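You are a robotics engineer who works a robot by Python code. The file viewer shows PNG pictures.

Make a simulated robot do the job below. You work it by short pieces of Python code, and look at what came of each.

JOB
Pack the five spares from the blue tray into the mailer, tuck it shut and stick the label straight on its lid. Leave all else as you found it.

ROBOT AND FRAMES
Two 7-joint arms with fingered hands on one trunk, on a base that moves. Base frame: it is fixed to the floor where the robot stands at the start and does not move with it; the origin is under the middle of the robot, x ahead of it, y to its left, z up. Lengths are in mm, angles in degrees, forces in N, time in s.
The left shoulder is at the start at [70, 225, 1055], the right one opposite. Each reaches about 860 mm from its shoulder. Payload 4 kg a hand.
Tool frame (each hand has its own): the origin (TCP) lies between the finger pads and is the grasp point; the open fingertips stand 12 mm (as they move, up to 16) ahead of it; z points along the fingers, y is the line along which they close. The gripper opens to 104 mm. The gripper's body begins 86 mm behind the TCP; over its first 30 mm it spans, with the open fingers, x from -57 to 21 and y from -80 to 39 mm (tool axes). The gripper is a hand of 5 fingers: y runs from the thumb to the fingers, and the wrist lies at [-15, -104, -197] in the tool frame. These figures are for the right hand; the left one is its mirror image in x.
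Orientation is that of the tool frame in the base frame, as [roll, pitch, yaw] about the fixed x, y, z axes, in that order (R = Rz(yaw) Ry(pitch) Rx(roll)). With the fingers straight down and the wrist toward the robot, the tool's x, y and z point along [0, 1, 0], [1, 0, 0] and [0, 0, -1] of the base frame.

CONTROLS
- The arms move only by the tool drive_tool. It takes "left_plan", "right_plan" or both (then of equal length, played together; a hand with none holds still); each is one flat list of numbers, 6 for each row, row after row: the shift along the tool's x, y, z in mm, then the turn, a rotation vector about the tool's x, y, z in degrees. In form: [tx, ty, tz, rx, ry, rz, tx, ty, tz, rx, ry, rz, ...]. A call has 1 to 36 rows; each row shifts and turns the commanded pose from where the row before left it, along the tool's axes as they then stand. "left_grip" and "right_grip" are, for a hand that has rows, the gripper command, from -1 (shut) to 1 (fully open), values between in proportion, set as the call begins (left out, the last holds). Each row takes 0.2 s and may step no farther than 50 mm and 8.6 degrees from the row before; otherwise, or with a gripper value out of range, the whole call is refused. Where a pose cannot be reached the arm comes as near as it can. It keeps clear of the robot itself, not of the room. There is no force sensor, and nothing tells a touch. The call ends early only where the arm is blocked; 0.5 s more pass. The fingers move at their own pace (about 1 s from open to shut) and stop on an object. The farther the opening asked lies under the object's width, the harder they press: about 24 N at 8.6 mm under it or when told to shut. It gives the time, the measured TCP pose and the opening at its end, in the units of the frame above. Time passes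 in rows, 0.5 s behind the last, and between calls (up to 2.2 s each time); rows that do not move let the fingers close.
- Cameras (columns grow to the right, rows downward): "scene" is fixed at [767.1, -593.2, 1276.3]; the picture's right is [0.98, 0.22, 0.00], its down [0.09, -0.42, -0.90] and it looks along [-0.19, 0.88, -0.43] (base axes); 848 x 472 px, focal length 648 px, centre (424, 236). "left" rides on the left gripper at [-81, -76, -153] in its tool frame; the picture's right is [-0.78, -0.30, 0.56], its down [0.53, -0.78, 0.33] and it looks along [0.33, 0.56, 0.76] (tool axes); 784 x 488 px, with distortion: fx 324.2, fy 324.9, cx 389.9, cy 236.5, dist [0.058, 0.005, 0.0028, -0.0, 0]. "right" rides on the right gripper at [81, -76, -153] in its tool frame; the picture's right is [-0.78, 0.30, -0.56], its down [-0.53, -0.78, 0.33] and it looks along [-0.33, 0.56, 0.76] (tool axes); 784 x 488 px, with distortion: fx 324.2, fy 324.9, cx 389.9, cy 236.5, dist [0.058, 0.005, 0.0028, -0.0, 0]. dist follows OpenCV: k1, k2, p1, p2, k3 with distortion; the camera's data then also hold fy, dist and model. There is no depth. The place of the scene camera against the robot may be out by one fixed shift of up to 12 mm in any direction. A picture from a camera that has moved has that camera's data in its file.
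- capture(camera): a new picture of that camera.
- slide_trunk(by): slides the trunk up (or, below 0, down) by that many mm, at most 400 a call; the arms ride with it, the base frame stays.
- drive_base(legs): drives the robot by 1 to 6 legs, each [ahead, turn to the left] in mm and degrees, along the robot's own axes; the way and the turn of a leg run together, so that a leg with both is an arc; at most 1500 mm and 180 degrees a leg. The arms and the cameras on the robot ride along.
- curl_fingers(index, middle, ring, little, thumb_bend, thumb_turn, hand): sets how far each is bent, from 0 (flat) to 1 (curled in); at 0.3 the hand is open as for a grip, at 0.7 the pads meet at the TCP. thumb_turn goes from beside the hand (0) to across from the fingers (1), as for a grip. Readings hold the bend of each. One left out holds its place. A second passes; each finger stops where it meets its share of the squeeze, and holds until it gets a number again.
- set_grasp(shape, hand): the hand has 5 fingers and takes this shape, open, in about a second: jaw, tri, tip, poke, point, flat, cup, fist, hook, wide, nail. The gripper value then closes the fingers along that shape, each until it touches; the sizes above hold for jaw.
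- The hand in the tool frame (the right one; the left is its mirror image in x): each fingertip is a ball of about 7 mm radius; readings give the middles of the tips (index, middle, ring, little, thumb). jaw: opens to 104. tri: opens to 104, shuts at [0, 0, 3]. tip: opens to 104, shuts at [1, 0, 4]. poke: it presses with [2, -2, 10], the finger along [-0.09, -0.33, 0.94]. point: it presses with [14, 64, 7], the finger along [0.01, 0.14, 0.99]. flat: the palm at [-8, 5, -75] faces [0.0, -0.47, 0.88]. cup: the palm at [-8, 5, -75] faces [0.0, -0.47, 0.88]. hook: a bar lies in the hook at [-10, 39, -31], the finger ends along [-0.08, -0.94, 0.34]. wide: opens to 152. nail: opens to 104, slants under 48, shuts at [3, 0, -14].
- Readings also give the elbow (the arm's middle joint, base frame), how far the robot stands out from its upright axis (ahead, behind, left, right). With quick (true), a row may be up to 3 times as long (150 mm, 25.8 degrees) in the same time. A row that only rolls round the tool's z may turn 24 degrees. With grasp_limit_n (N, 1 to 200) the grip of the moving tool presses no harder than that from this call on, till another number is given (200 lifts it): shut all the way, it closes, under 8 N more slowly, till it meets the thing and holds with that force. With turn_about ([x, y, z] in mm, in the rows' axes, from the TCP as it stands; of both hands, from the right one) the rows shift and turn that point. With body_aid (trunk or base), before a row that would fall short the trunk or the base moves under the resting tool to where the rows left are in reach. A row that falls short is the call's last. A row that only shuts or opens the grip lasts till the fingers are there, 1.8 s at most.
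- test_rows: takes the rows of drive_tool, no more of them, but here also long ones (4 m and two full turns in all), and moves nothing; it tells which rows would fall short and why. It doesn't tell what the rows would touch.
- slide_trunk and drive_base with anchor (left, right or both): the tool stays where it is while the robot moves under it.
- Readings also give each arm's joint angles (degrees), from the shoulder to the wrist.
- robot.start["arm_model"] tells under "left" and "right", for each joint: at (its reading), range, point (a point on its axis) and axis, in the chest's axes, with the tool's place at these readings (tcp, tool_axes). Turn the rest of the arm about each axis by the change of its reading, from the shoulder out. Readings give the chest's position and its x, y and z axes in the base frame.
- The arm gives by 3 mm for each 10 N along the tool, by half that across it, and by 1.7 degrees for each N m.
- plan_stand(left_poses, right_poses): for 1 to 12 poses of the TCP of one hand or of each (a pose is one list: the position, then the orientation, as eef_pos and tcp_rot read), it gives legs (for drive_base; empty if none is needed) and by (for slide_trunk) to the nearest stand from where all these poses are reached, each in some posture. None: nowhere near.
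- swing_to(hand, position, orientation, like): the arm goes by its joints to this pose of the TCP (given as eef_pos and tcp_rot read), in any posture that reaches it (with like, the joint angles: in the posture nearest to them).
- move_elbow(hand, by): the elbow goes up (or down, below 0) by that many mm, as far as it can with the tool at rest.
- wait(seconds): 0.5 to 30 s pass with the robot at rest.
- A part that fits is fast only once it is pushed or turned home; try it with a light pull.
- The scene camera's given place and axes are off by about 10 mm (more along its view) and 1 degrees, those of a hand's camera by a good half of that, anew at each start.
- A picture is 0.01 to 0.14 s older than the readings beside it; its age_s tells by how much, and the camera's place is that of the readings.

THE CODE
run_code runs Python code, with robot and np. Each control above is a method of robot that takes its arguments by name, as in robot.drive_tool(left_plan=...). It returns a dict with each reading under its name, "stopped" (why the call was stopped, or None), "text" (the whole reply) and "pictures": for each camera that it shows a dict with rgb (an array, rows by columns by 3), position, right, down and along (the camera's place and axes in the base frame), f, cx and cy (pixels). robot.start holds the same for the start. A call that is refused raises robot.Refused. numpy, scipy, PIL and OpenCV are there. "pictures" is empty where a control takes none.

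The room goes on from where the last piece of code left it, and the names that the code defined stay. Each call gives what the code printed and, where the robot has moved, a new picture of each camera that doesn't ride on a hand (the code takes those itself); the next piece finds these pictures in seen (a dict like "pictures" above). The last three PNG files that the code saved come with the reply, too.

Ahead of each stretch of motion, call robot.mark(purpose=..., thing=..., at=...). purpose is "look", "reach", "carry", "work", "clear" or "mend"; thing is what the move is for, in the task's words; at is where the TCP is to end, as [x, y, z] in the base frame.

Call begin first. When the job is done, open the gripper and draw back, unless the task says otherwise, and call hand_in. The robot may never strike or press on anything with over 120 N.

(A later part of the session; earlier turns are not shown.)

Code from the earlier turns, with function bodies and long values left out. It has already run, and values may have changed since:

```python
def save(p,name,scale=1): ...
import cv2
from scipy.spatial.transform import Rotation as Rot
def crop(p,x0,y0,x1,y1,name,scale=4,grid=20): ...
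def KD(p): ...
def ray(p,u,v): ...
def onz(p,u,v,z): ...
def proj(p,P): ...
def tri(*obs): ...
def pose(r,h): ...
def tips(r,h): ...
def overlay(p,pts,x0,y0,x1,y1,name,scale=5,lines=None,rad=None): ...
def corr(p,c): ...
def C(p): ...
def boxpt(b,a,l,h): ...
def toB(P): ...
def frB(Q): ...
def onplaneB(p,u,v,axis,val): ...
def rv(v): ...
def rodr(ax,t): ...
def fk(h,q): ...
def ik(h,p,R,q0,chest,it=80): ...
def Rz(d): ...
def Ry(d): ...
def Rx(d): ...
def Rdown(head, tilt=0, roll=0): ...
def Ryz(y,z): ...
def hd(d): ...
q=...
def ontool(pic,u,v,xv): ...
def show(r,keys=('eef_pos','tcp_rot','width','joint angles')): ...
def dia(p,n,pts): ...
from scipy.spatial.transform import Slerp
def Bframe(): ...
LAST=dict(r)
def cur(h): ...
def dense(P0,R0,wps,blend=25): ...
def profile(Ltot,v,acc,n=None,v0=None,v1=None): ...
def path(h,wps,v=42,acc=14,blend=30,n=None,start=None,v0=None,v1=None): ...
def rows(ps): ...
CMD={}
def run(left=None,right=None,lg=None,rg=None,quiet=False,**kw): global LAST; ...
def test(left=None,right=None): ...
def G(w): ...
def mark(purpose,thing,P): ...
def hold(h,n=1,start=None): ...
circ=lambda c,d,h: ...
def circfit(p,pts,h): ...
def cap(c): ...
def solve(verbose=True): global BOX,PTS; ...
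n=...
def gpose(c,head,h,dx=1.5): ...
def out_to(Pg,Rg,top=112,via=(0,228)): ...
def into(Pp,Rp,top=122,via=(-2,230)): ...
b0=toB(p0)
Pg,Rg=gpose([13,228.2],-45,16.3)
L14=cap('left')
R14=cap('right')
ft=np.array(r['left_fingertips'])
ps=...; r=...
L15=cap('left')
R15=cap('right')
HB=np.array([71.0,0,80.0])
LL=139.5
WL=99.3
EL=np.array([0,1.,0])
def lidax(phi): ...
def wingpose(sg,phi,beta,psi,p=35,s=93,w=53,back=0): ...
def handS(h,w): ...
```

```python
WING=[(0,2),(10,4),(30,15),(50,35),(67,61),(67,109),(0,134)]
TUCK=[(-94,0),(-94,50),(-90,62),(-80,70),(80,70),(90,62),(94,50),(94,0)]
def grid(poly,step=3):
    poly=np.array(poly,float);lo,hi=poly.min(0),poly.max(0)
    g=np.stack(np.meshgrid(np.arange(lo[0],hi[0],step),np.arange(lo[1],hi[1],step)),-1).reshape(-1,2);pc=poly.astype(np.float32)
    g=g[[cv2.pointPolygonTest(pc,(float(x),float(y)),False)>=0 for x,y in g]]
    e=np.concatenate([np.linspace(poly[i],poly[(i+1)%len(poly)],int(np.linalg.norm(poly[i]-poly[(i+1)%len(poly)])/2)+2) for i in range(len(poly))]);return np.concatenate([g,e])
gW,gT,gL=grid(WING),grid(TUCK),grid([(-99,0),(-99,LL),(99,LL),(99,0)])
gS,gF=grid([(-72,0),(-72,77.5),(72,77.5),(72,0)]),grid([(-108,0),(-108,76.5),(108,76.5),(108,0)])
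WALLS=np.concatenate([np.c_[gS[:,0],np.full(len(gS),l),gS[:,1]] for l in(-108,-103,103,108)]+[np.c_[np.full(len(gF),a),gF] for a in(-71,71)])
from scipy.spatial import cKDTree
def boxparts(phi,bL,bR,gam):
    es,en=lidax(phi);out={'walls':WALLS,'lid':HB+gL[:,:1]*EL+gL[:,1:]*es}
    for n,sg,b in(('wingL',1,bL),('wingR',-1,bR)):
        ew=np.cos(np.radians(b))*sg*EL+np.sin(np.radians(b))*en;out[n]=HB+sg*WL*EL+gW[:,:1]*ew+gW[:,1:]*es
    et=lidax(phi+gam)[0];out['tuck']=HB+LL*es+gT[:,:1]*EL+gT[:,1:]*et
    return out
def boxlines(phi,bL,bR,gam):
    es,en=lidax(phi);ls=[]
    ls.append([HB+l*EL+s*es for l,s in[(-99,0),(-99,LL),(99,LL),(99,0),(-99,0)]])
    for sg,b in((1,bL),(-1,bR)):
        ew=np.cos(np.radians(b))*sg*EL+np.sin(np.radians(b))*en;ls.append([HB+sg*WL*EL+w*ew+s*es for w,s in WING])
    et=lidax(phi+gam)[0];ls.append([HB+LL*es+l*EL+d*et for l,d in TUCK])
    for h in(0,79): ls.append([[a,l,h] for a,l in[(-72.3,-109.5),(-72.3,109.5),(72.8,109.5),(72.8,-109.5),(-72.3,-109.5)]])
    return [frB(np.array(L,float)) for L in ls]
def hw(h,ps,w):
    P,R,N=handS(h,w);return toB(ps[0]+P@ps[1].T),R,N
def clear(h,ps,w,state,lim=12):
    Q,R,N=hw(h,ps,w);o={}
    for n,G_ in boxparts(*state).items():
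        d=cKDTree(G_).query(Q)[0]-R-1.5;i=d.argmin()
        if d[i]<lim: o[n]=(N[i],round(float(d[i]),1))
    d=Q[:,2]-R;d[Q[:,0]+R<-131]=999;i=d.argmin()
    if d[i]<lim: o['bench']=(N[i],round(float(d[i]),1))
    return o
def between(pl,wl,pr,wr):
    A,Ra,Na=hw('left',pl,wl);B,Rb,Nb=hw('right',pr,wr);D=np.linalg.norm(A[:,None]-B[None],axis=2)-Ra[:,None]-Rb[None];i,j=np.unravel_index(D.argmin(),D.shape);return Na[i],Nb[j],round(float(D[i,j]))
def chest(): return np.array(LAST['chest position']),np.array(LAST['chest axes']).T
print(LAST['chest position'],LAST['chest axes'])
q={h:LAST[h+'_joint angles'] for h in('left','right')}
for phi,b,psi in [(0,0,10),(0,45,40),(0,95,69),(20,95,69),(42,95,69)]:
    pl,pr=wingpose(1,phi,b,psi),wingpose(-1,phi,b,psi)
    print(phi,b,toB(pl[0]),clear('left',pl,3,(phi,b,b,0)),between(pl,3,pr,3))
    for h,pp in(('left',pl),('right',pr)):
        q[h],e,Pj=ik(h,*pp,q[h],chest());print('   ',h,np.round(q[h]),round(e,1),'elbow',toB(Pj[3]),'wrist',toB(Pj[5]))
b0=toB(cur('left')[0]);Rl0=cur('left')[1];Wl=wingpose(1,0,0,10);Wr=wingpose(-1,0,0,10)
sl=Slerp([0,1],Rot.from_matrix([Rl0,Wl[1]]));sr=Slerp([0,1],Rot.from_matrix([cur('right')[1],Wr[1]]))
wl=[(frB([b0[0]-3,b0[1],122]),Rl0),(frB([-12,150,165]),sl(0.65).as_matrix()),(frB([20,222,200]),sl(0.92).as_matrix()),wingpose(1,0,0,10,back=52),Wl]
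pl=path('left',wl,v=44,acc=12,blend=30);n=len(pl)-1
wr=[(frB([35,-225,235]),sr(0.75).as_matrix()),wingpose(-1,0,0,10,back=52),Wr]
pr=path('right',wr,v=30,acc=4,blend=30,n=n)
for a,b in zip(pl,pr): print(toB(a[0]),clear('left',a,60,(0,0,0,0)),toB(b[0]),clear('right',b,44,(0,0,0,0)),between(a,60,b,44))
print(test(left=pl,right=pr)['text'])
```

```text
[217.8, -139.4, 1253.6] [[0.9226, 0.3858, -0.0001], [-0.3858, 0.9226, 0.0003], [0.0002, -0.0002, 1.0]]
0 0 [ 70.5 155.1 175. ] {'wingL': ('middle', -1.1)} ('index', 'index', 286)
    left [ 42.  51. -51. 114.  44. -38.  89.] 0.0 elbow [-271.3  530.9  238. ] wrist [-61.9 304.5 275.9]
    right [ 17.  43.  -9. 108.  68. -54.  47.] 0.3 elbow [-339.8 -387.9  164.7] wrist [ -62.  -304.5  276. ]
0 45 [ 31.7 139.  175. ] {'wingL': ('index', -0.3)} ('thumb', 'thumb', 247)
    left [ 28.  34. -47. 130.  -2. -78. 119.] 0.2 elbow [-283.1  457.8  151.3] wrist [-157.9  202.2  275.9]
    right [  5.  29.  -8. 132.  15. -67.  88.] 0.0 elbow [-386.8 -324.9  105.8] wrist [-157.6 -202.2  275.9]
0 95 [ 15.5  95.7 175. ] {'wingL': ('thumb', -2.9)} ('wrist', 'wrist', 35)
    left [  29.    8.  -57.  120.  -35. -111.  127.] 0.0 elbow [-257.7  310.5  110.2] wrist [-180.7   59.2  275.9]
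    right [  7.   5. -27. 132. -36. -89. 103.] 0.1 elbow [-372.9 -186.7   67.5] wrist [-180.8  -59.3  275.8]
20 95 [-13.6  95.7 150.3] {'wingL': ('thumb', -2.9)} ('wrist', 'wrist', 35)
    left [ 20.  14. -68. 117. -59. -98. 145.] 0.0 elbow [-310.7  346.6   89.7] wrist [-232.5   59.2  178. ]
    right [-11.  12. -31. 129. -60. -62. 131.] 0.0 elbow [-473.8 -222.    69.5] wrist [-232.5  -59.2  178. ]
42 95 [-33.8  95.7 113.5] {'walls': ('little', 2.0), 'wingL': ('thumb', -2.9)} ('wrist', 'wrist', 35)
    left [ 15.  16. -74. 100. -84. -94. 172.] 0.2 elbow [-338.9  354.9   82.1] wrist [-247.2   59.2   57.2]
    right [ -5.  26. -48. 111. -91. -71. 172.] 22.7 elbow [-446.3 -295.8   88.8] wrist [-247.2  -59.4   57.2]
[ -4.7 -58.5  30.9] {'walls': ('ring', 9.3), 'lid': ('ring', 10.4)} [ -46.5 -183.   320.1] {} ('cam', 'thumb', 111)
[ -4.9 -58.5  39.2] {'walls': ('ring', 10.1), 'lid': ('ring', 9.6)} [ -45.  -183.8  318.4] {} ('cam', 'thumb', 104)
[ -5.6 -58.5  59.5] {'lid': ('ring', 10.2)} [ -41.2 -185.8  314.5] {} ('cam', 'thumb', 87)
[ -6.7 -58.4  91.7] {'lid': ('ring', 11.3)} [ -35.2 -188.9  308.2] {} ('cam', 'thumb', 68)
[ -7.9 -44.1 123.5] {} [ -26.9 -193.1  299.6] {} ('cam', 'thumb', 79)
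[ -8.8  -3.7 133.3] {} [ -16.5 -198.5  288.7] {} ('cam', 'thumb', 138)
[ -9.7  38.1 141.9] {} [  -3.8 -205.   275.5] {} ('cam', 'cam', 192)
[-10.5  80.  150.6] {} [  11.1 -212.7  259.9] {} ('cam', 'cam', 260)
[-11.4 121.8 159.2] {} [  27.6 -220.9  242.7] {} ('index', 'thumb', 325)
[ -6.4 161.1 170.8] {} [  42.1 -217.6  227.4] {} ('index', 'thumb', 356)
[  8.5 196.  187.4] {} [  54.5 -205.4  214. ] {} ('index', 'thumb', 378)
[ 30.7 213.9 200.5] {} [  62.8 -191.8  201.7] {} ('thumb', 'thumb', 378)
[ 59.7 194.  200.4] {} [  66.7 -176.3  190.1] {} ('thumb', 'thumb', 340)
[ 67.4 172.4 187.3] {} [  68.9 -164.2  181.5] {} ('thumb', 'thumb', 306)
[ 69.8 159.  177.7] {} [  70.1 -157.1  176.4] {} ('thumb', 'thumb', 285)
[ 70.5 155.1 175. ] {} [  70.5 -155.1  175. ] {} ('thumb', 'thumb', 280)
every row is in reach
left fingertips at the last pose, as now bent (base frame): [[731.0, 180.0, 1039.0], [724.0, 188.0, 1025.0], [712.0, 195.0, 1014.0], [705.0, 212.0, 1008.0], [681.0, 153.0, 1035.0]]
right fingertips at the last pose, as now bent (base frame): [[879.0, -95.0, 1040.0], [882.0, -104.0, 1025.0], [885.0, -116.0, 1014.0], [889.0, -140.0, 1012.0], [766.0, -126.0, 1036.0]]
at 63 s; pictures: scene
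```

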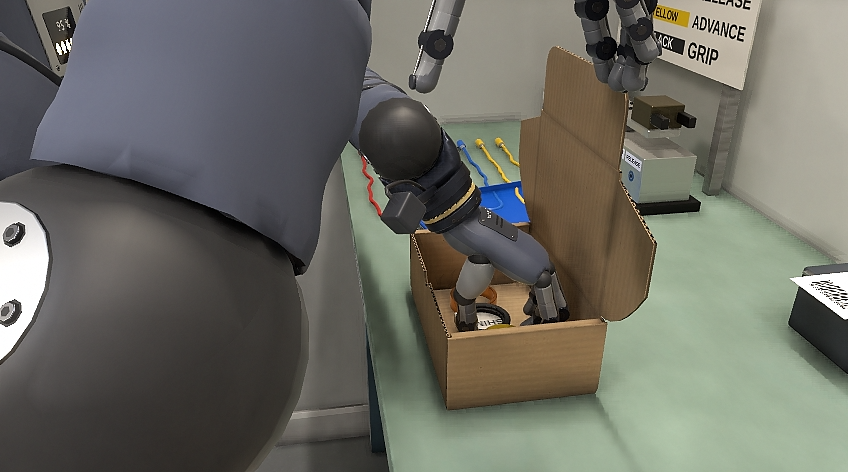

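```python
def wingpose(sg,phi,beta,lean,p=50,s=99,w=52,back=0):
    es,en=lidax(phi);b=np.radians(beta);pp=np.radians(p);la=np.radians(lean)
    ew=np.cos(b)*sg*EL+np.sin(b)*en;n=-np.cos(b)*en+np.sin(b)*sg*EL
    z0=-np.cos(pp)*ew-np.sin(pp)*es
    y=np.cos(la)*n+np.sin(la)*z0;z=np.cos(la)*z0-np.sin(la)*n
    Q=HB+s*es+sg*WL*EL+w*ew
    return frB(Q-(3.5+back)*z),Ryz(y,z)
def seq(sg,p):
    return [wingpose(sg,f,b,l,p) for f,b,l in[(0,0,-8),(0,24,0),(0,48,10),(4,72,19),(12,95,25),(27,95,25),(42,95,25)]]
for p in(40,50,60):
    print('p',p)
    A,B=seq(1,p),seq(-1,p)
    q={h:LAST[h+'_joint angles'] for h in('left','right')}
    for pl_,pr_,stt in zip(A,B,[(0,0),(0,24),(0,48),(4,72),(12,95),(27,95),(42,95)]):
        o=[]
        for h,pp in(('left',pl_),('right',pr_)):
            q[h],e,Pj=ik(h,*pp,q[h],chest());o.append((np.round(q[h]).astype(int).tolist(),round(float(e))))
        print(stt,o,clear('left',pl_,3,(stt[0],stt[1],stt[1],0),5),between(pl_,3,pr_,3))
    print('tuck',[clear('left',wingpose(1,42,92,27,p),3,(42,92,92,g),20).get('tuck') for g in(45,60,75,90,105)])
    print(test(left=[cur('left'),(frB([-10,100,150]),cur('left')[1])]+A,right=[cur('right'),cur('right')]+B)['text'])
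```

```text
p 40
(0, 0) [([45, 52, -54, 114, 44, -38, 83], 0), ([19, 44, -10, 108, 68, -53, 41], 0)] {'wingL': ('index', 0.0)} ('index', 'index', 282)
(0, 24) [([38, 46, -48, 125, 22, -62, 107], 0), ([13, 42, -9, 122, 41, -61, 73], 0)] {'wingL': ('index', 0.0)} ('thumb', 'thumb', 272)
(0, 48) [([36, 35, -49, 130, 10, -85, 121], 0), ([13, 34, -12, 131, 22, -78, 93], 0)] {'wingL': ('middle', -0.2)} ('thumb', 'thumb', 242)
(4, 72) [([32, 23, -53, 130, -9, -102, 134], 0), ([10, 23, -19, 137, -2, -88, 108], 0)] {'wingL': ('thumb', -2.3)} ('cam', 'cam', 187)
(12, 95) [([26, 11, -61, 124, -35, -109, 146], 0), ([2, 10, -29, 136, -34, -87, 123], 0)] {'wingL': ('thumb', -4.0)} ('wrist', 'wrist', 55)
(27, 95) [([18, 16, -68, 120, -54, -97, 160], 0), ([-12, 15, -31, 132, -53, -63, 143], 0)] {'wingL': ('thumb', -4.0)} ('wrist', 'wrist', 55)
(42, 95) [([-5, 8, -52, 109, -86, -69, 172], 6), ([-23, 6, -24, 120, -88, -40, 172], 11)] {'walls': ('little', -7.3), 'wingL': ('thumb', -4.0)} ('wrist', 'wrist', 55)
tuck [None, None, None, ('thumb', 12.3), ('thumb', 1.7)]
every row is in reach
left fingertips at the last pose, as now bent (base frame): [[632.0, 102.0, 985.0], [633.0, 100.0, 969.0], [630.0, 93.0, 953.0], [619.0, 95.0, 936.0], [633.0, 45.0, 982.0]]
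right fingertips at the last pose, as now bent (base frame): [[744.0, -142.0, 984.0], [746.0, -141.0, 968.0], [743.0, -142.0, 950.0], [728.0, -153.0, 934.0], [662.0, -58.0, 983.0]]
p 50
(0, 0) [([50, 50, -55, 115, 42, -50, 80], 0), ([24, 46, -16, 111, 60, -58, 45], 0)] {'wingL': ('index', 0.0)} ('index', 'index', 280)
(0, 24) [([47, 43, -54, 124, 27, -74, 104], 0), ([22, 44, -16, 123, 38, -72, 74], 0)] {'wingL': ('middle', 0.0)} ('cam', 'cam', 252)
(0, 48) [([47, 34, -54, 127, 20, -95, 121], 0), ([23, 37, -20, 129, 25, -90, 95], 0)] {'wingL': ('index', -0.1)} ('cam', 'cam', 205)
(4, 72) [([44, 23, -57, 127, 7, -111, 137], 0), ([22, 28, -25, 134, 7, -102, 112], 0)] {'wingL': ('thumb', -1.9)} ('cam', 'cam', 166)
(12, 95) [([27, 6, -54, 124, -27, -115, 139], 0), ([16, 18, -34, 136, -19, -105, 129], 0)] {'wingL': ('thumb', -3.4)} ('wrist', 'wrist', 59)
(27, 95) [([18, 12, -62, 124, -45, -101, 150], 0), ([1, 24, -39, 136, -38, -84, 142], 0)] {'wingL': ('thumb', -3.4)} ('wrist', 'wrist', 59)
(42, 95) [([11, 16, -67, 116, -64, -90, 167], 0), ([-10, 26, -41, 127, -62, -67, 164], 0)] {'walls': ('little', -8.0), 'wingL': ('thumb', -3.4)} ('wrist', 'wrist', 59)
tuck [None, None, ('thumb', 18.8), ('thumb', 6.7), ('thumb', -1.8)]
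every row is in reach
left fingertips at the last pose, as now bent (base frame): [[633.0, 103.0, 983.0], [631.0, 99.0, 967.0], [625.0, 91.0, 952.0], [612.0, 92.0, 937.0], [633.0, 45.0, 984.0]]
right fingertips at the last pose, as now bent (base frame): [[745.0, -141.0, 980.0], [744.0, -141.0, 963.0], [738.0, -144.0, 947.0], [721.0, -156.0, 934.0], [662.0, -59.0, 988.0]]
p 60
(0, 0) [([54, 46, -58, 116, 40, -61, 78], 0), ([30, 47, -21, 113, 52, -65, 48], 0)] {'wingL': ('middle', 0.1)} ('cam', 'cam', 259)
(0, 24) [([54, 40, -58, 122, 31, -85, 100], 0), ([30, 44, -24, 122, 36, -82, 74], 0)] {'wingL': ('index', 0.1)} ('cam', 'cam', 192)
(0, 48) [([55, 31, -57, 122, 29, -104, 119], 0), ([34, 37, -27, 125, 28, -101, 95], 0)] {'wingL': ('middle', -0.2)} ('cam', 'cam', 159)
(4, 72) [([56, 25, -62, 122, 25, -115, 144], 0), ([32, 29, -30, 130, 17, -113, 115], 0)] {'wingL': ('thumb', -1.5)} ('cam', 'cam', 144)
(12, 95) [([58, 18, -73, 122, 20, -115, 172], 40), ([19, 10, -27, 133, -16, -115, 117], 0)] {'wingL': ('thumb', -2.9)} ('wrist', 'wrist', 65)
(27, 95) [([31, 15, -67, 126, -25, -115, 155], 0), ([2, 16, -32, 138, -29, -92, 128], 0)] {'wingL': ('thumb', -2.9)} ('wrist', 'wrist', 65)
(42, 95) [([23, 19, -75, 121, -46, -103, 166], 0), ([-11, 20, -34, 132, -48, -68, 147], 0)] {'walls': ('little', -5.0), 'wingL': ('thumb', -2.9)} ('wrist', 'wrist', 65)
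tuck [None, None, ('thumb', 11.5), ('thumb', 1.4), ('thumb', -5.2)]
left hand would fall short: row 6, 7, 8 (row 6: joint 6, 7 at its end (1 is at the shoulder); short by 10.0 mm and 8.0 degrees; another posture of the arm reaches the last pose; with body_aid the robot looks for a place from which the rows are in reach)
left fingertips at the last pose, as now bent (base frame): [[633.0, 103.0, 981.0], [629.0, 97.0, 965.0], [621.0, 88.0, 952.0], [605.0, 88.0, 940.0], [633.0, 46.0, 986.0]]
right fingertips at the last pose, as now bent (base frame): [[745.0, -141.0, 976.0], [741.0, -142.0, 959.0], [733.0, -145.0, 944.0], [714.0, -158.0, 935.0], [663.0, -59.0, 992.0]]
at 63 s; pictures: scene
```

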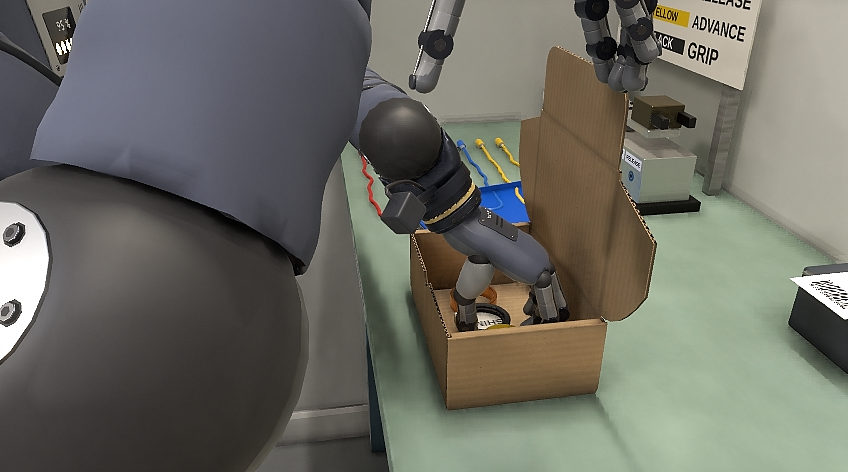

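```python
def wingpose(sg,phi,beta,lean,roll=0,p=44,s=102,w=51,back=0):
    es,en=lidax(phi);b=np.radians(beta);pp=np.radians(p);la=np.radians(lean);ro=np.radians(roll)
    ew=np.cos(b)*sg*EL+np.sin(b)*en;n=-np.cos(b)*en+np.sin(b)*sg*EL
    z0=-np.cos(pp)*ew-np.sin(pp)*es
    y=np.cos(la)*n+np.sin(la)*z0;z=np.cos(la)*z0-np.sin(la)*n
    xl=sg*np.cross(y,z);y=np.cos(ro)*y-np.sin(ro)*xl
    Q=HB+s*es+sg*WL*EL+w*ew
    return frB(Q-(3.5+back)*z),Ryz(y,z)
KEY=[(0,0,-8,-4),(0,24,0,2),(0,48,9,8),(3,72,17,13),(10,95,22,17),(26,95,22,17),(42,95,22,17)]
A=[wingpose(1,*k) for k in KEY];B=[wingpose(-1,*k) for k in KEY]
q={h:LAST[h+'_joint angles'] for h in('left','right')}
for pl_,pr_,stt in zip(A,B,KEY):
    o=[]
    for h,pp in(('left',pl_),('right',pr_)):
        q[h],e,Pj=ik(h,*pp,q[h],chest());o.append((np.round(q[h]).astype(int).tolist(),round(float(e))))
    print(stt,o,clear('left',pl_,3,(stt[0],stt[1],stt[1],0),8),between(pl_,3,pr_,3))
print('tuck',[clear('left',A[-1],3,(42,95,92,g),20).get('tuck') for g in(45,60,75,90,105)])
b0=toB(cur('left')[0]);Rl0=cur('left')[1];Wl=A[0];Wr=B[0]
sl=Slerp([0,1],Rot.from_matrix([Rl0,Wl[1]]));sr=Slerp([0,1],Rot.from_matrix([cur('right')[1],Wr[1]]))
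wl=[(frB([b0[0]-4,b0[1],122]),Rl0),(frB([-14,140,170]),sl(0.65).as_matrix()),(frB([15,208,215]),sl(0.92).as_matrix()),wingpose(1,*KEY[0],back=52),Wl]
pl=path('left',wl,v=44,acc=12,blend=30);n=len(pl)-1
wr=[(frB([35,-212,250]),sr(0.75).as_matrix()),wingpose(-1,*KEY[0],back=52),Wr]
pr=path('right',wr,v=30,acc=4,blend=30,n=n)
for a,b in zip(pl,pr): print(toB(a[0]),clear('left',a,60,(0,0,0,0)),toB(b[0]),clear('right',b,44,(0,0,0,0)),between(a,60,b,44))
print(test(left=pl+A[1:],right=pr+B[1:])['text'])
```

```text
(0, 0, -8, -4) [([47, 50, -53, 115, 43, -48, 85], 0), ([22, 45, -13, 110, 62, -58, 49], 0)] {'wingL': ('middle', -0.7)} ('index', 'index', 280)
(0, 24, 0, 2) [([42, 45, -51, 125, 24, -66, 105], 0), ([16, 43, -12, 123, 41, -64, 72], 0)] {'wingL': ('index', -0.1)} ('thumb', 'thumb', 270)
(0, 48, 9, 8) [([40, 37, -52, 130, 11, -85, 117], 0), ([15, 37, -15, 131, 22, -76, 89], 0)] {'wingL': ('index', -1.0)} ('cam', 'cam', 221)
(3, 72, 17, 13) [([37, 25, -58, 130, -9, -101, 127], 0), ([12, 27, -22, 137, -3, -86, 101], 0)] {'wingL': ('index', -1.8)} ('cam', 'cam', 145)
(10, 95, 22, 17) [([33, 13, -66, 123, -34, -112, 136], 0), ([6, 15, -33, 135, -36, -88, 113], 0)] {'wingL': ('thumb', -3.2)} ('wrist', 'wrist', 47)
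(26, 95, 22, 17) [([25, 17, -75, 119, -55, -103, 149], 0), ([-8, 20, -37, 131, -59, -68, 136], 0)] {'wingL': ('thumb', -3.2)} ('wrist', 'wrist', 47)
(42, 95, 22, 17) [([20, 19, -80, 107, -75, -98, 166], 0), ([-13, 21, -38, 118, -89, -60, 169], 0)] {'walls': ('little', 4.5), 'wingL': ('thumb', -3.2)} ('wrist', 'wrist', 47)
tuck [None, None, None, ('thumb', 8.8), ('thumb', -2.0)]
[ -4.7 -58.5  30.9] {'walls': ('ring', 9.3), 'lid': ('ring', 10.4)} [ -46.5 -183.   320.1] {} ('cam', 'thumb', 111)
[ -5.  -58.5  38.9] {'walls': ('ring', 10.1), 'lid': ('ring', 9.6)} [ -44.9 -183.6  318.7] {} ('cam', 'thumb', 104)
[ -5.9 -58.5  58.6] {'lid': ('ring', 10.5)} [ -41.  -185.   315.3] {} ('cam', 'thumb', 88)
[ -7.3 -58.4  89.7] {'lid': ('ring', 11.9)} [ -34.9 -187.2  310. ] {} ('cam', 'thumb', 69)
[ -8.9 -46.5 122.7] {} [ -26.4 -190.2  302.8] {} ('cam', 'thumb', 75)
[-10.   -7.5 134.3] {} [ -15.7 -194.   293.5] {} ('cam', 'thumb', 128)
[-11.1  33.7 144.3] {} [  -2.6 -198.6  282.3] {} ('cam', 'cam', 174)
[-12.3  74.9 154.3] {} [  12.7 -204.1  269.2] {} ('cam', 'cam', 230)
[-13.2 116.  164.3] {} [  29.6 -209.3  254.5] {} ('cam', 'cam', 299)
[ -7.7 153.8 179.5] {} [  44.6 -204.2  239.8] {} ('index', 'thumb', 336)
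[  6.3 187.  201.2] {} [  57.  -193.8  225.9] {} ('index', 'thumb', 357)
[ 30.5 201.1 216.1] {} [  64.1 -181.5  212.4] {} ('thumb', 'thumb', 357)
[ 60.3 185.8 214.3] {} [  67.3 -169.   200.1] {} ('thumb', 'thumb', 327)
[ 67.5 167.6 198.6] {} [  69.1 -159.8  191.1] {} ('thumb', 'thumb', 299)
[ 69.9 156.1 187.6] {} [  70.2 -154.3  185.9] {} ('thumb', 'thumb', 282)
[ 70.5 152.8 184.4] {} [  70.5 -152.8  184.4] {} ('thumb', 'thumb', 277)
every row is in reach
left fingertips at the last pose, as now bent (base frame): [[630.0, 100.0, 995.0], [630.0, 102.0, 978.0], [625.0, 99.0, 961.0], [613.0, 104.0, 947.0], [633.0, 46.0, 977.0]]
right fingertips at the last pose, as now bent (base frame): [[739.0, -142.0, 1003.0], [743.0, -145.0, 986.0], [743.0, -150.0, 970.0], [729.0, -164.0, 955.0], [664.0, -58.0, 970.0]]
at 63 s; pictures: scene
```

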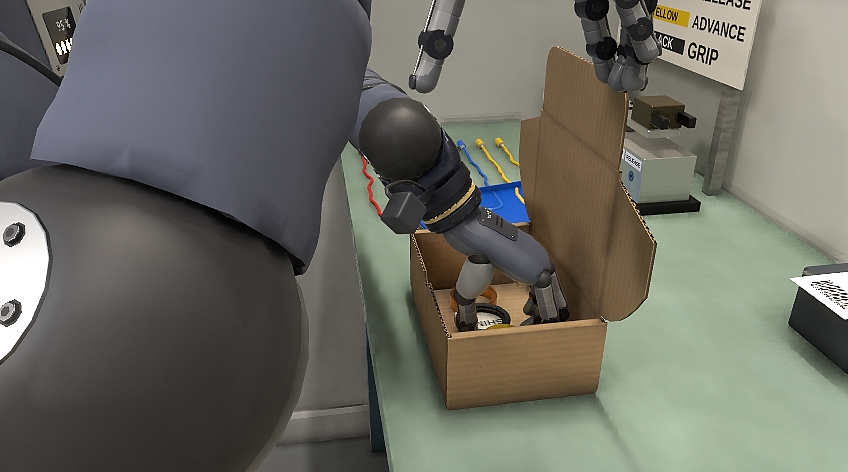

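```python
mark('clear','grease tin (spare)',cur('left')[0])
r=run(left=hold('left'),lg=G(58))
pl=path('left',wl,v=44,acc=12,blend=30);n=len(pl)-1
pr=path('right',wr,v=30,acc=4,blend=30,n=n)
mark('reach','side wings of the mailer lid',Wl[0])
r=run(left=pl,right=pr,rg=G(44))
L16=cap('left');R16=cap('right')
overlay(C(L16),tips(LAST,'left'),0,0,784,488,'a.png',2,lines=boxlines(0,0,0,0),rad=7);overlay(C(R16),tips(LAST,'right'),0,0,784,488,'b.png',2,lines=boxlines(0,0,0,0),rad=7)
```

```text
left rows 1 t 64.1 B [ -4.5 -58.4  31.2] err [0.1 0.1 0.3] rot err [0. 0. 0.] w 56.4 q [ 57.   5. -83.  93.  24. -80.  68.] stopped None
left rows 15 t 67.6 B [ 70.4 153.1 184. ] err [-0.1  0.3 -0.4] rot err [-0.   0.  -0.1] w 56.4 q [ 44.  48. -48. 115.  44. -50.  82.] stopped None
right rows 15 t 67.6 B [  68.9 -151.8  185. ] err [-1.6  1.   0.6] rot err [ 0.  -0.  -0.1] w 43.8 q [ 24.  49. -17. 111.  64. -54.  52.] stopped None
at 68 s; pictures: scene, a.png, b.png
```

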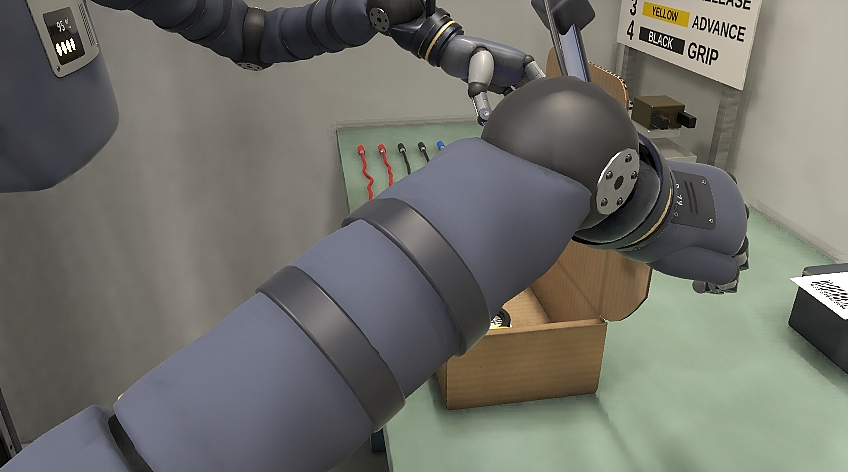

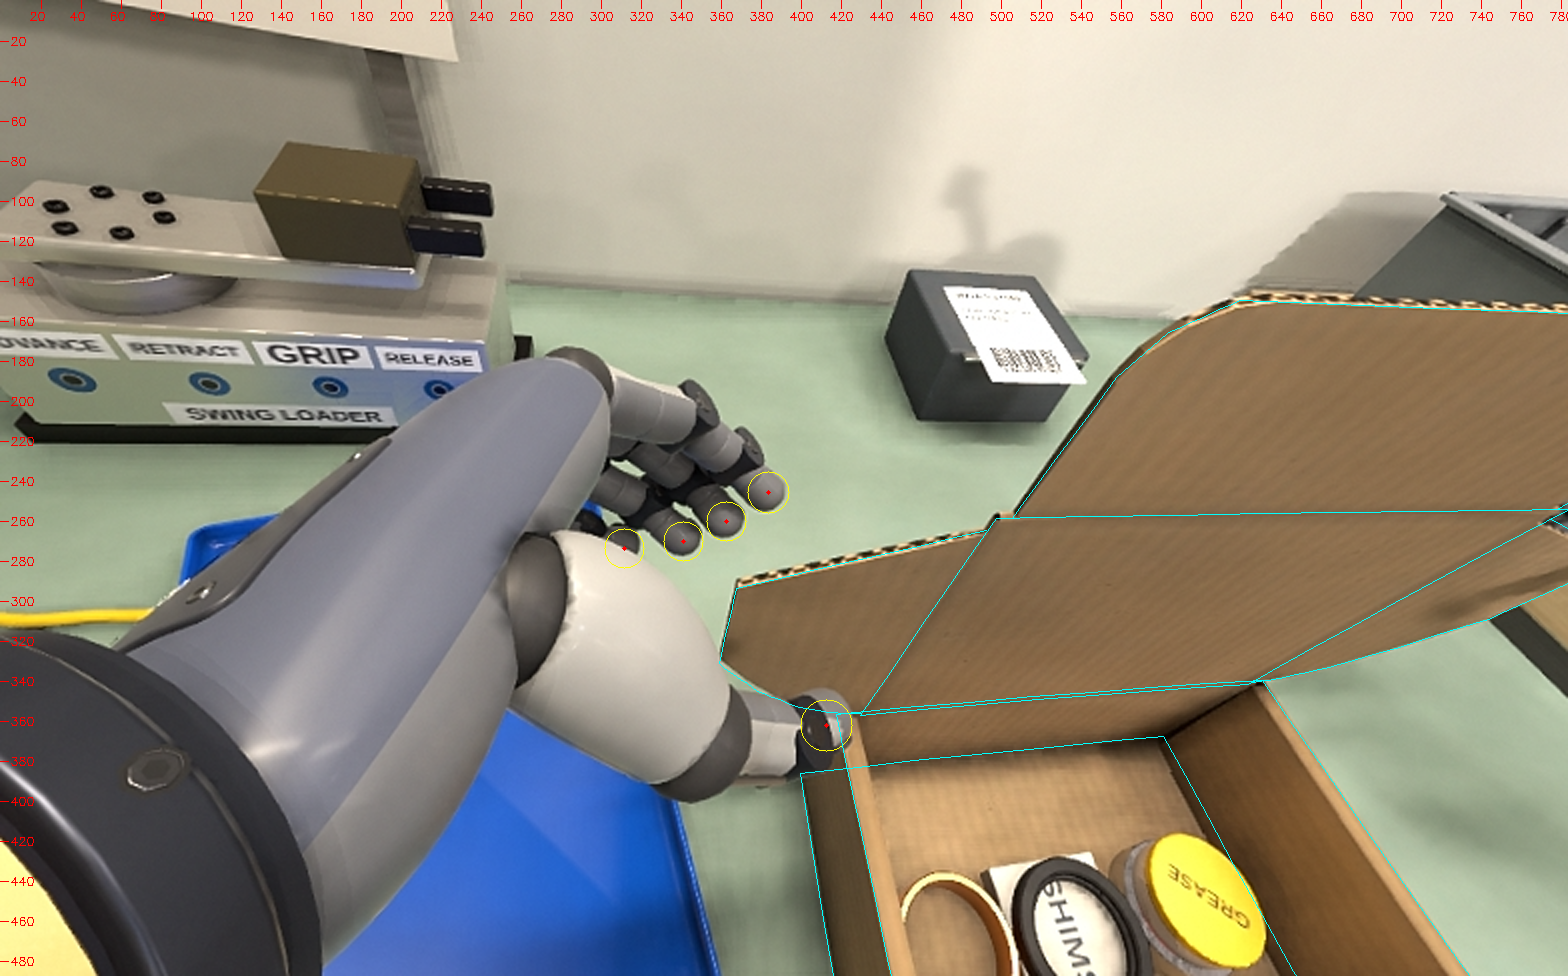

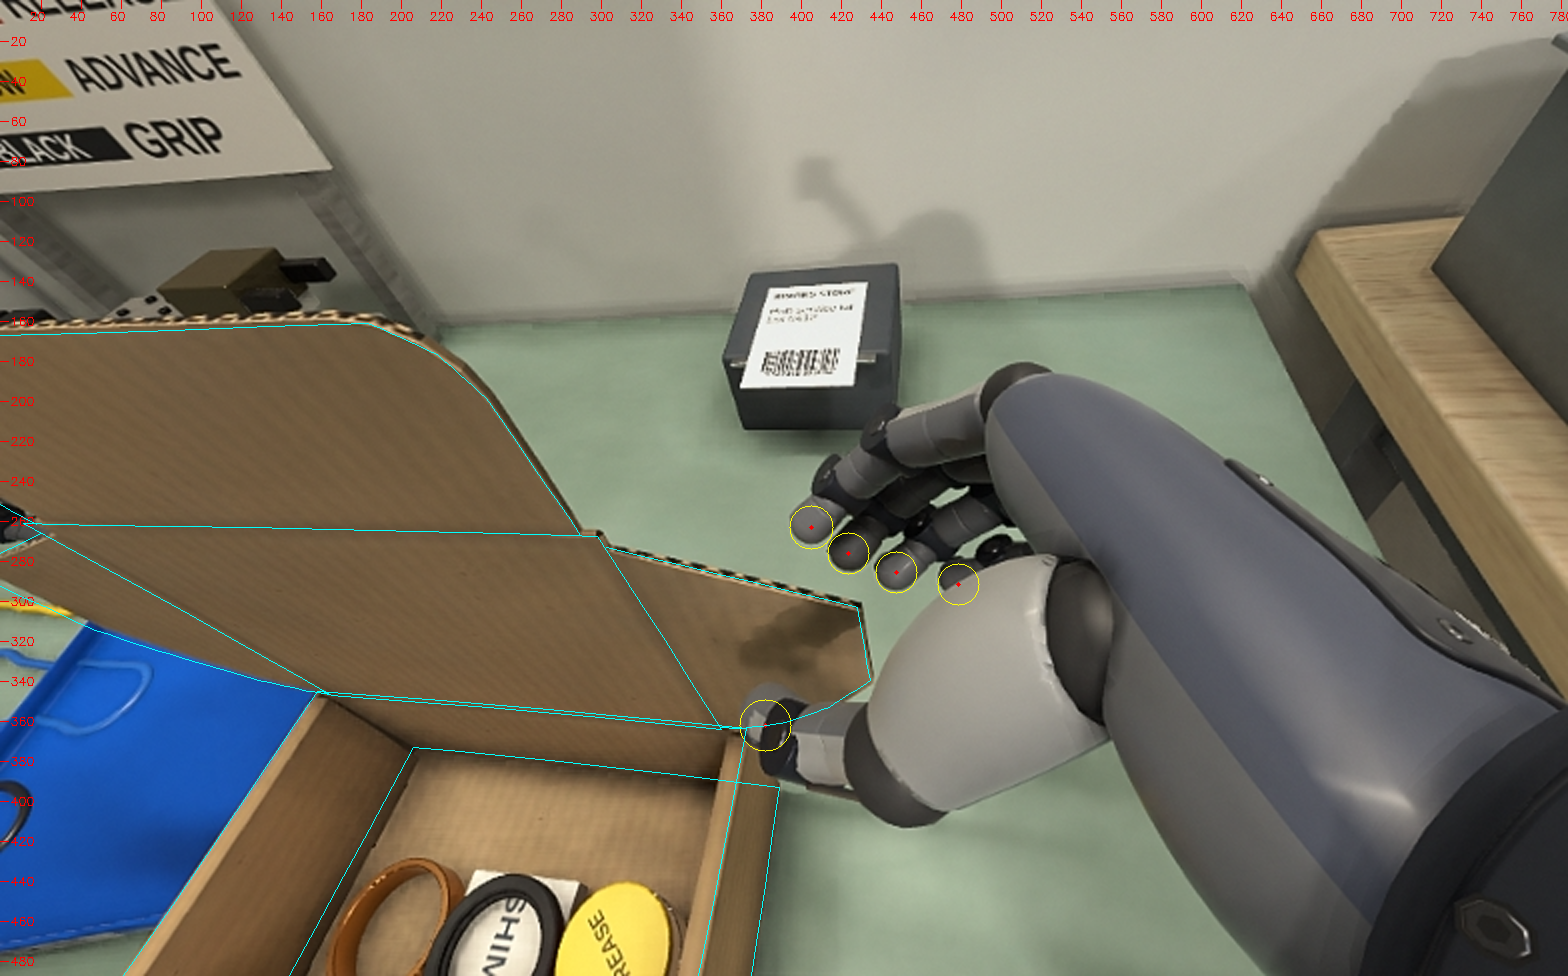

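```python
from scipy.interpolate import PchipInterpolator
KF=PchipInterpolator([0,24,48,72,95],[k for k in KEY[:5]])
mark('reach','side wings of the mailer lid',Wl[0])
r=run(left=hold('left',start=CMD['left']),right=hold('right',start=CMD['right']),lg=-1,rg=-1,grasp_limit_n=12)
print(r['left_fingertips'],r['right_fingertips'])
bs=[4,11,19,27,35,43,49]
pl=[CMD['left']]+[wingpose(1,*KF(b)) for b in bs];pr=[CMD['right']]+[wingpose(-1,*KF(b)) for b in bs]
mark('work','fold the side wings of the mailer lid in',wingpose(1,*KF(95))[0])
r=run(left=pl,right=pr)
print(r['left_fingertips'],r['right_fingertips'])
def look(state,sc=1.5):
    global Ln,Rn
    Ln=cap('left');Rn=cap('right')
    overlay(C(Ln),None,0,0,784,488,'a.png',2,lines=boxlines(*state));overlay(C(Rn),None,0,0,784,488,'b.png',2,lines=boxlines(*state))
look((KF(49)[0],49,49,0))
```

```text
left rows 1 t 70.5 B [ 70.6 152.9 183.6] err [ 0.1  0.1 -0.8] rot err [-0.   0.  -0.1] w 0.0 q [ 44.  48. -48. 115.  44. -50.  82.] stopped None
right rows 1 t 70.5 B [  69.1 -152.2  185.1] err [-1.4  0.6  0.7] rot err [ 0.  -0.  -0.1] w 0.1 q [ 24.  49. -17. 111.  64. -54.  52.] stopped None
[[-6.4, 3.5, 4.4], [10.3, 4.8, 3.6], [28.1, 1.2, 1.2], [43.6, 2.2, -11.5], [-0.7, -8.1, 2.9]] [[5.8, 3.6, 3.4], [-11.5, 3.5, 4.1], [-27.8, 3.3, -0.9], [-41.9, 2.3, -12.3], [0.2, -10.1, 2.3]]
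left rows 7 t 72.4 B [ 31.5 137.  185.3] err [0.5 2.2 0.9] rot err [-0.3 -0.1 -0.5] w 0.0 q [ 37.  35. -48. 130.   9. -87. 114.] stopped None
right rows 7 t 72.4 B [  28.5 -138.3  187.5] err [-2.5 -3.5  3.1] rot err [-0.1 -0.1  0.1] w 0.1 q [ 16.  40. -16. 132.  22. -76.  92.] stopped None
[[-6.1, 3.6, 4.6], [11.4, 4.0, 3.3], [26.5, -1.4, -1.6], [43.6, 2.2, -11.5], [0.5, -9.2, 1.3]] [[6.0, 4.6, 4.2], [-9.8, 3.3, 4.5], [-27.6, 2.0, -0.5], [-41.9, 2.3, -12.3], [0.7, -9.3, 2.9]]
at 72 s; pictures: scene, a.png, b.png
```

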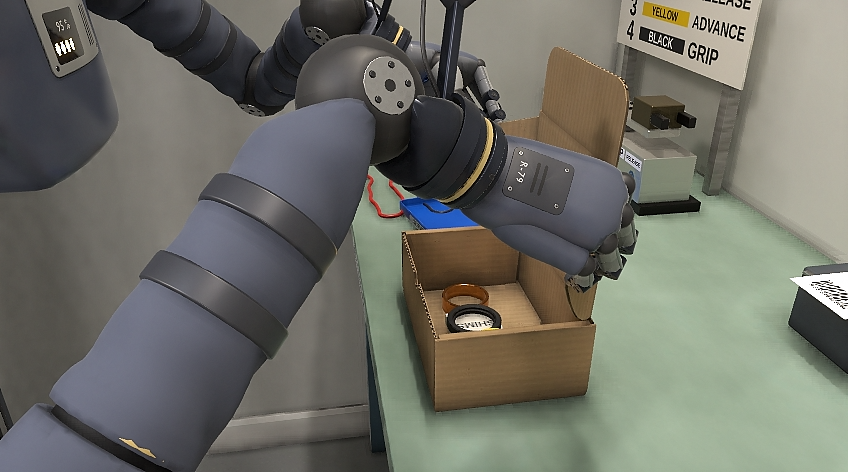

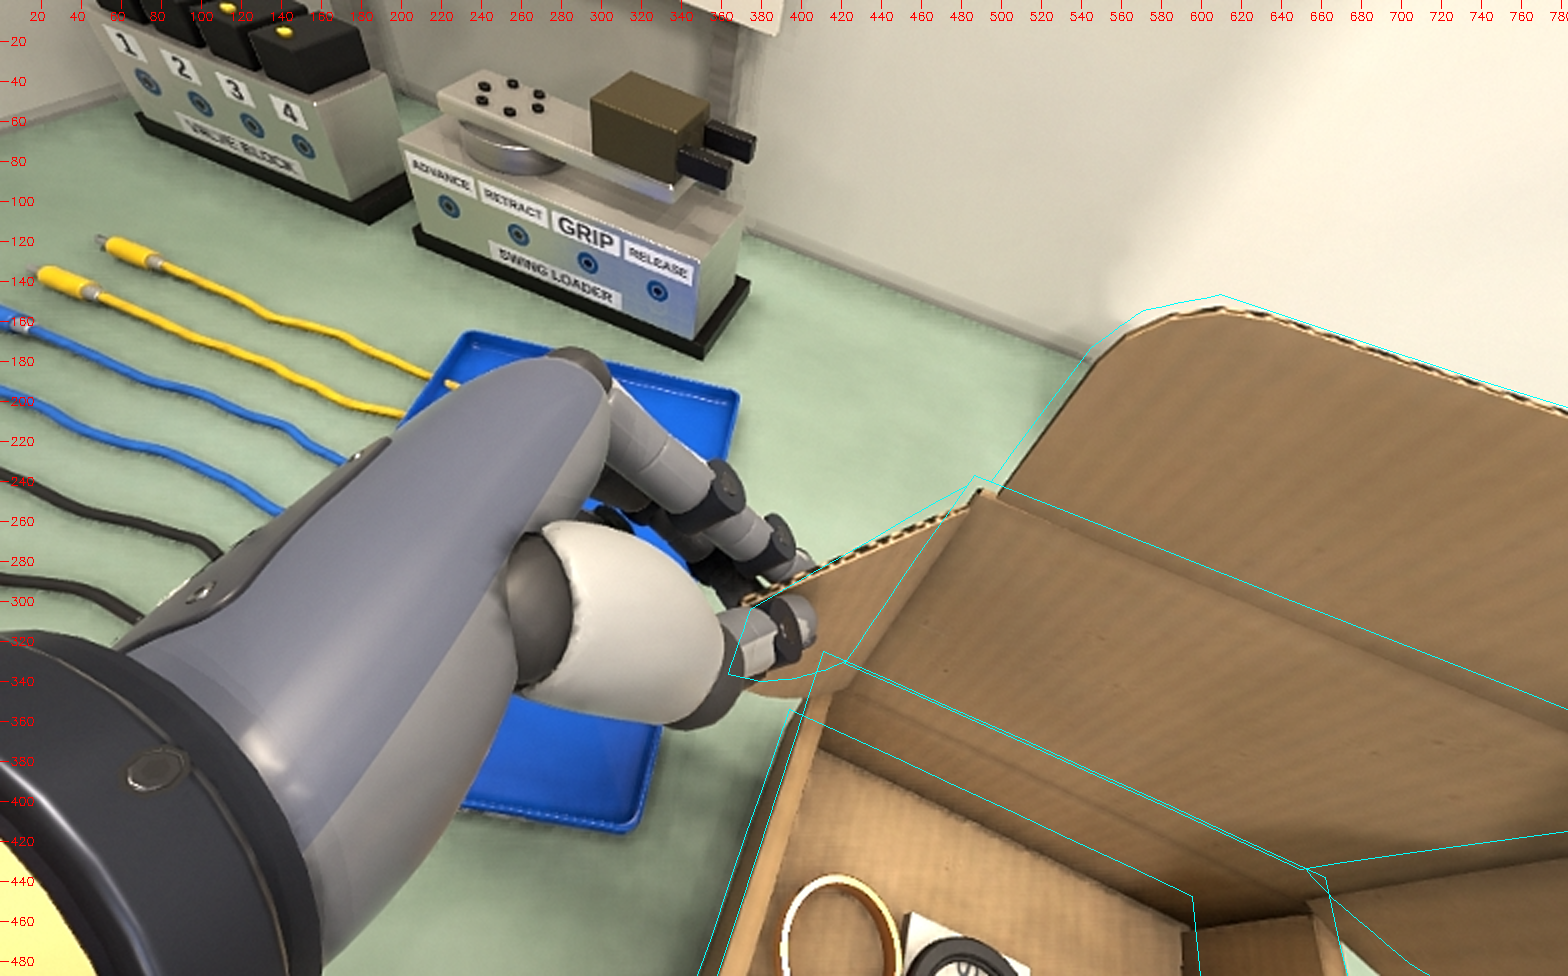

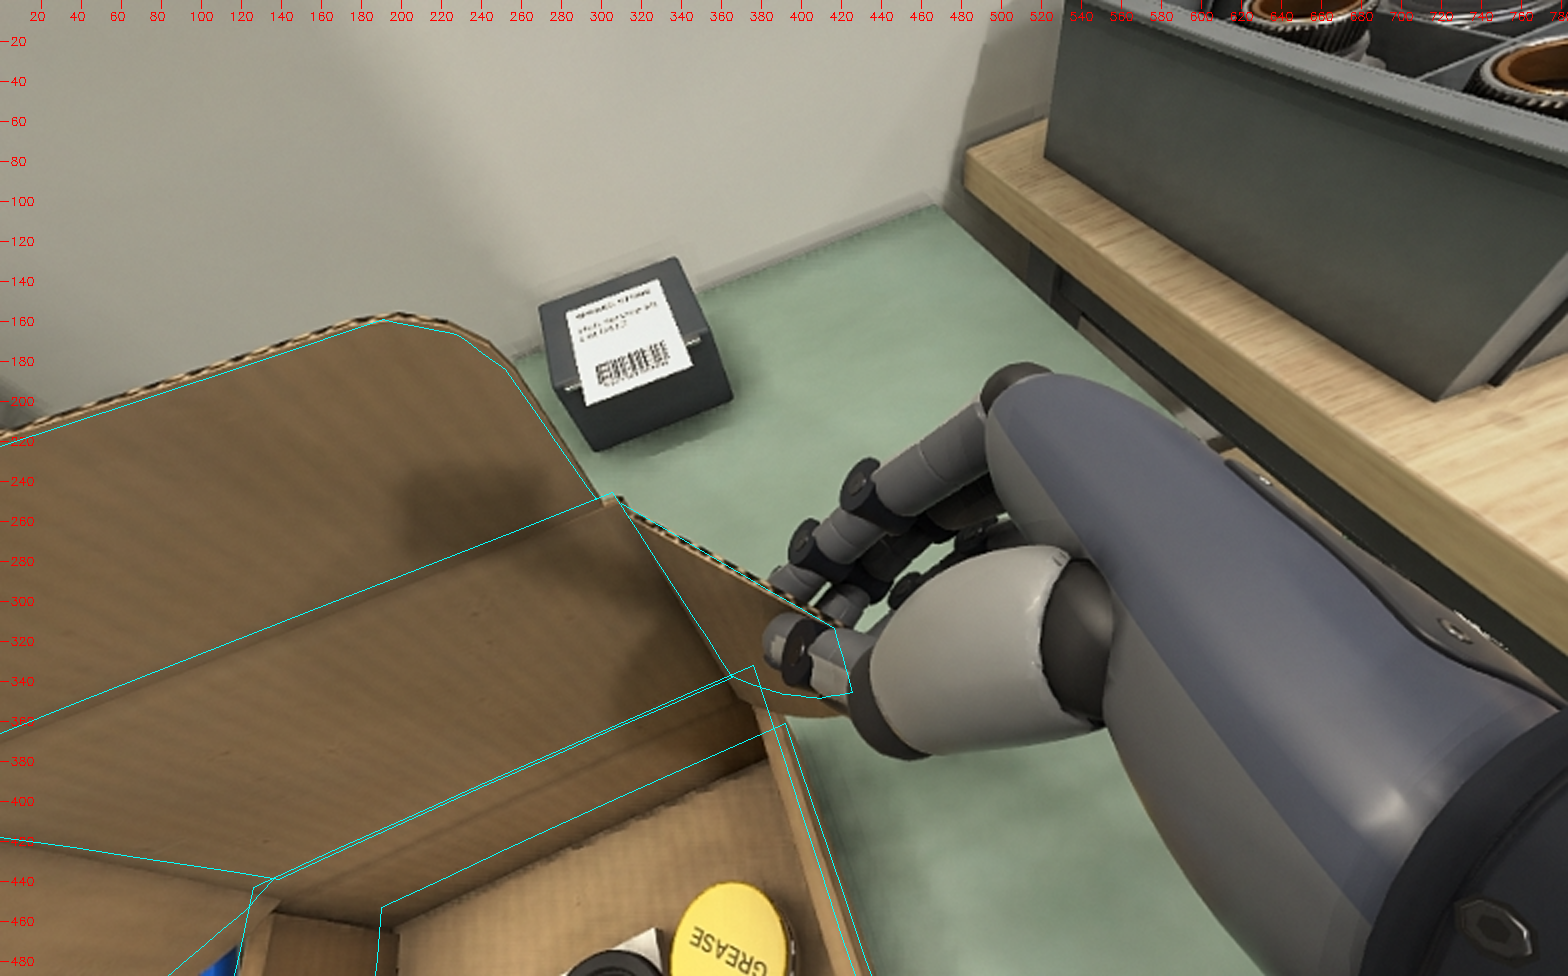

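```python
Sn=cap('scene');L17,R17,S17=Ln,Rn,Sn
crop(Sn,390,30,660,420,'a.png',4)
crop(Ln,350,220,784,488,'b.png',4)
crop(Rn,60,220,450,488,'c.png',4)
```

```text
at 72 s; pictures: a.png, b.png, c.png
```

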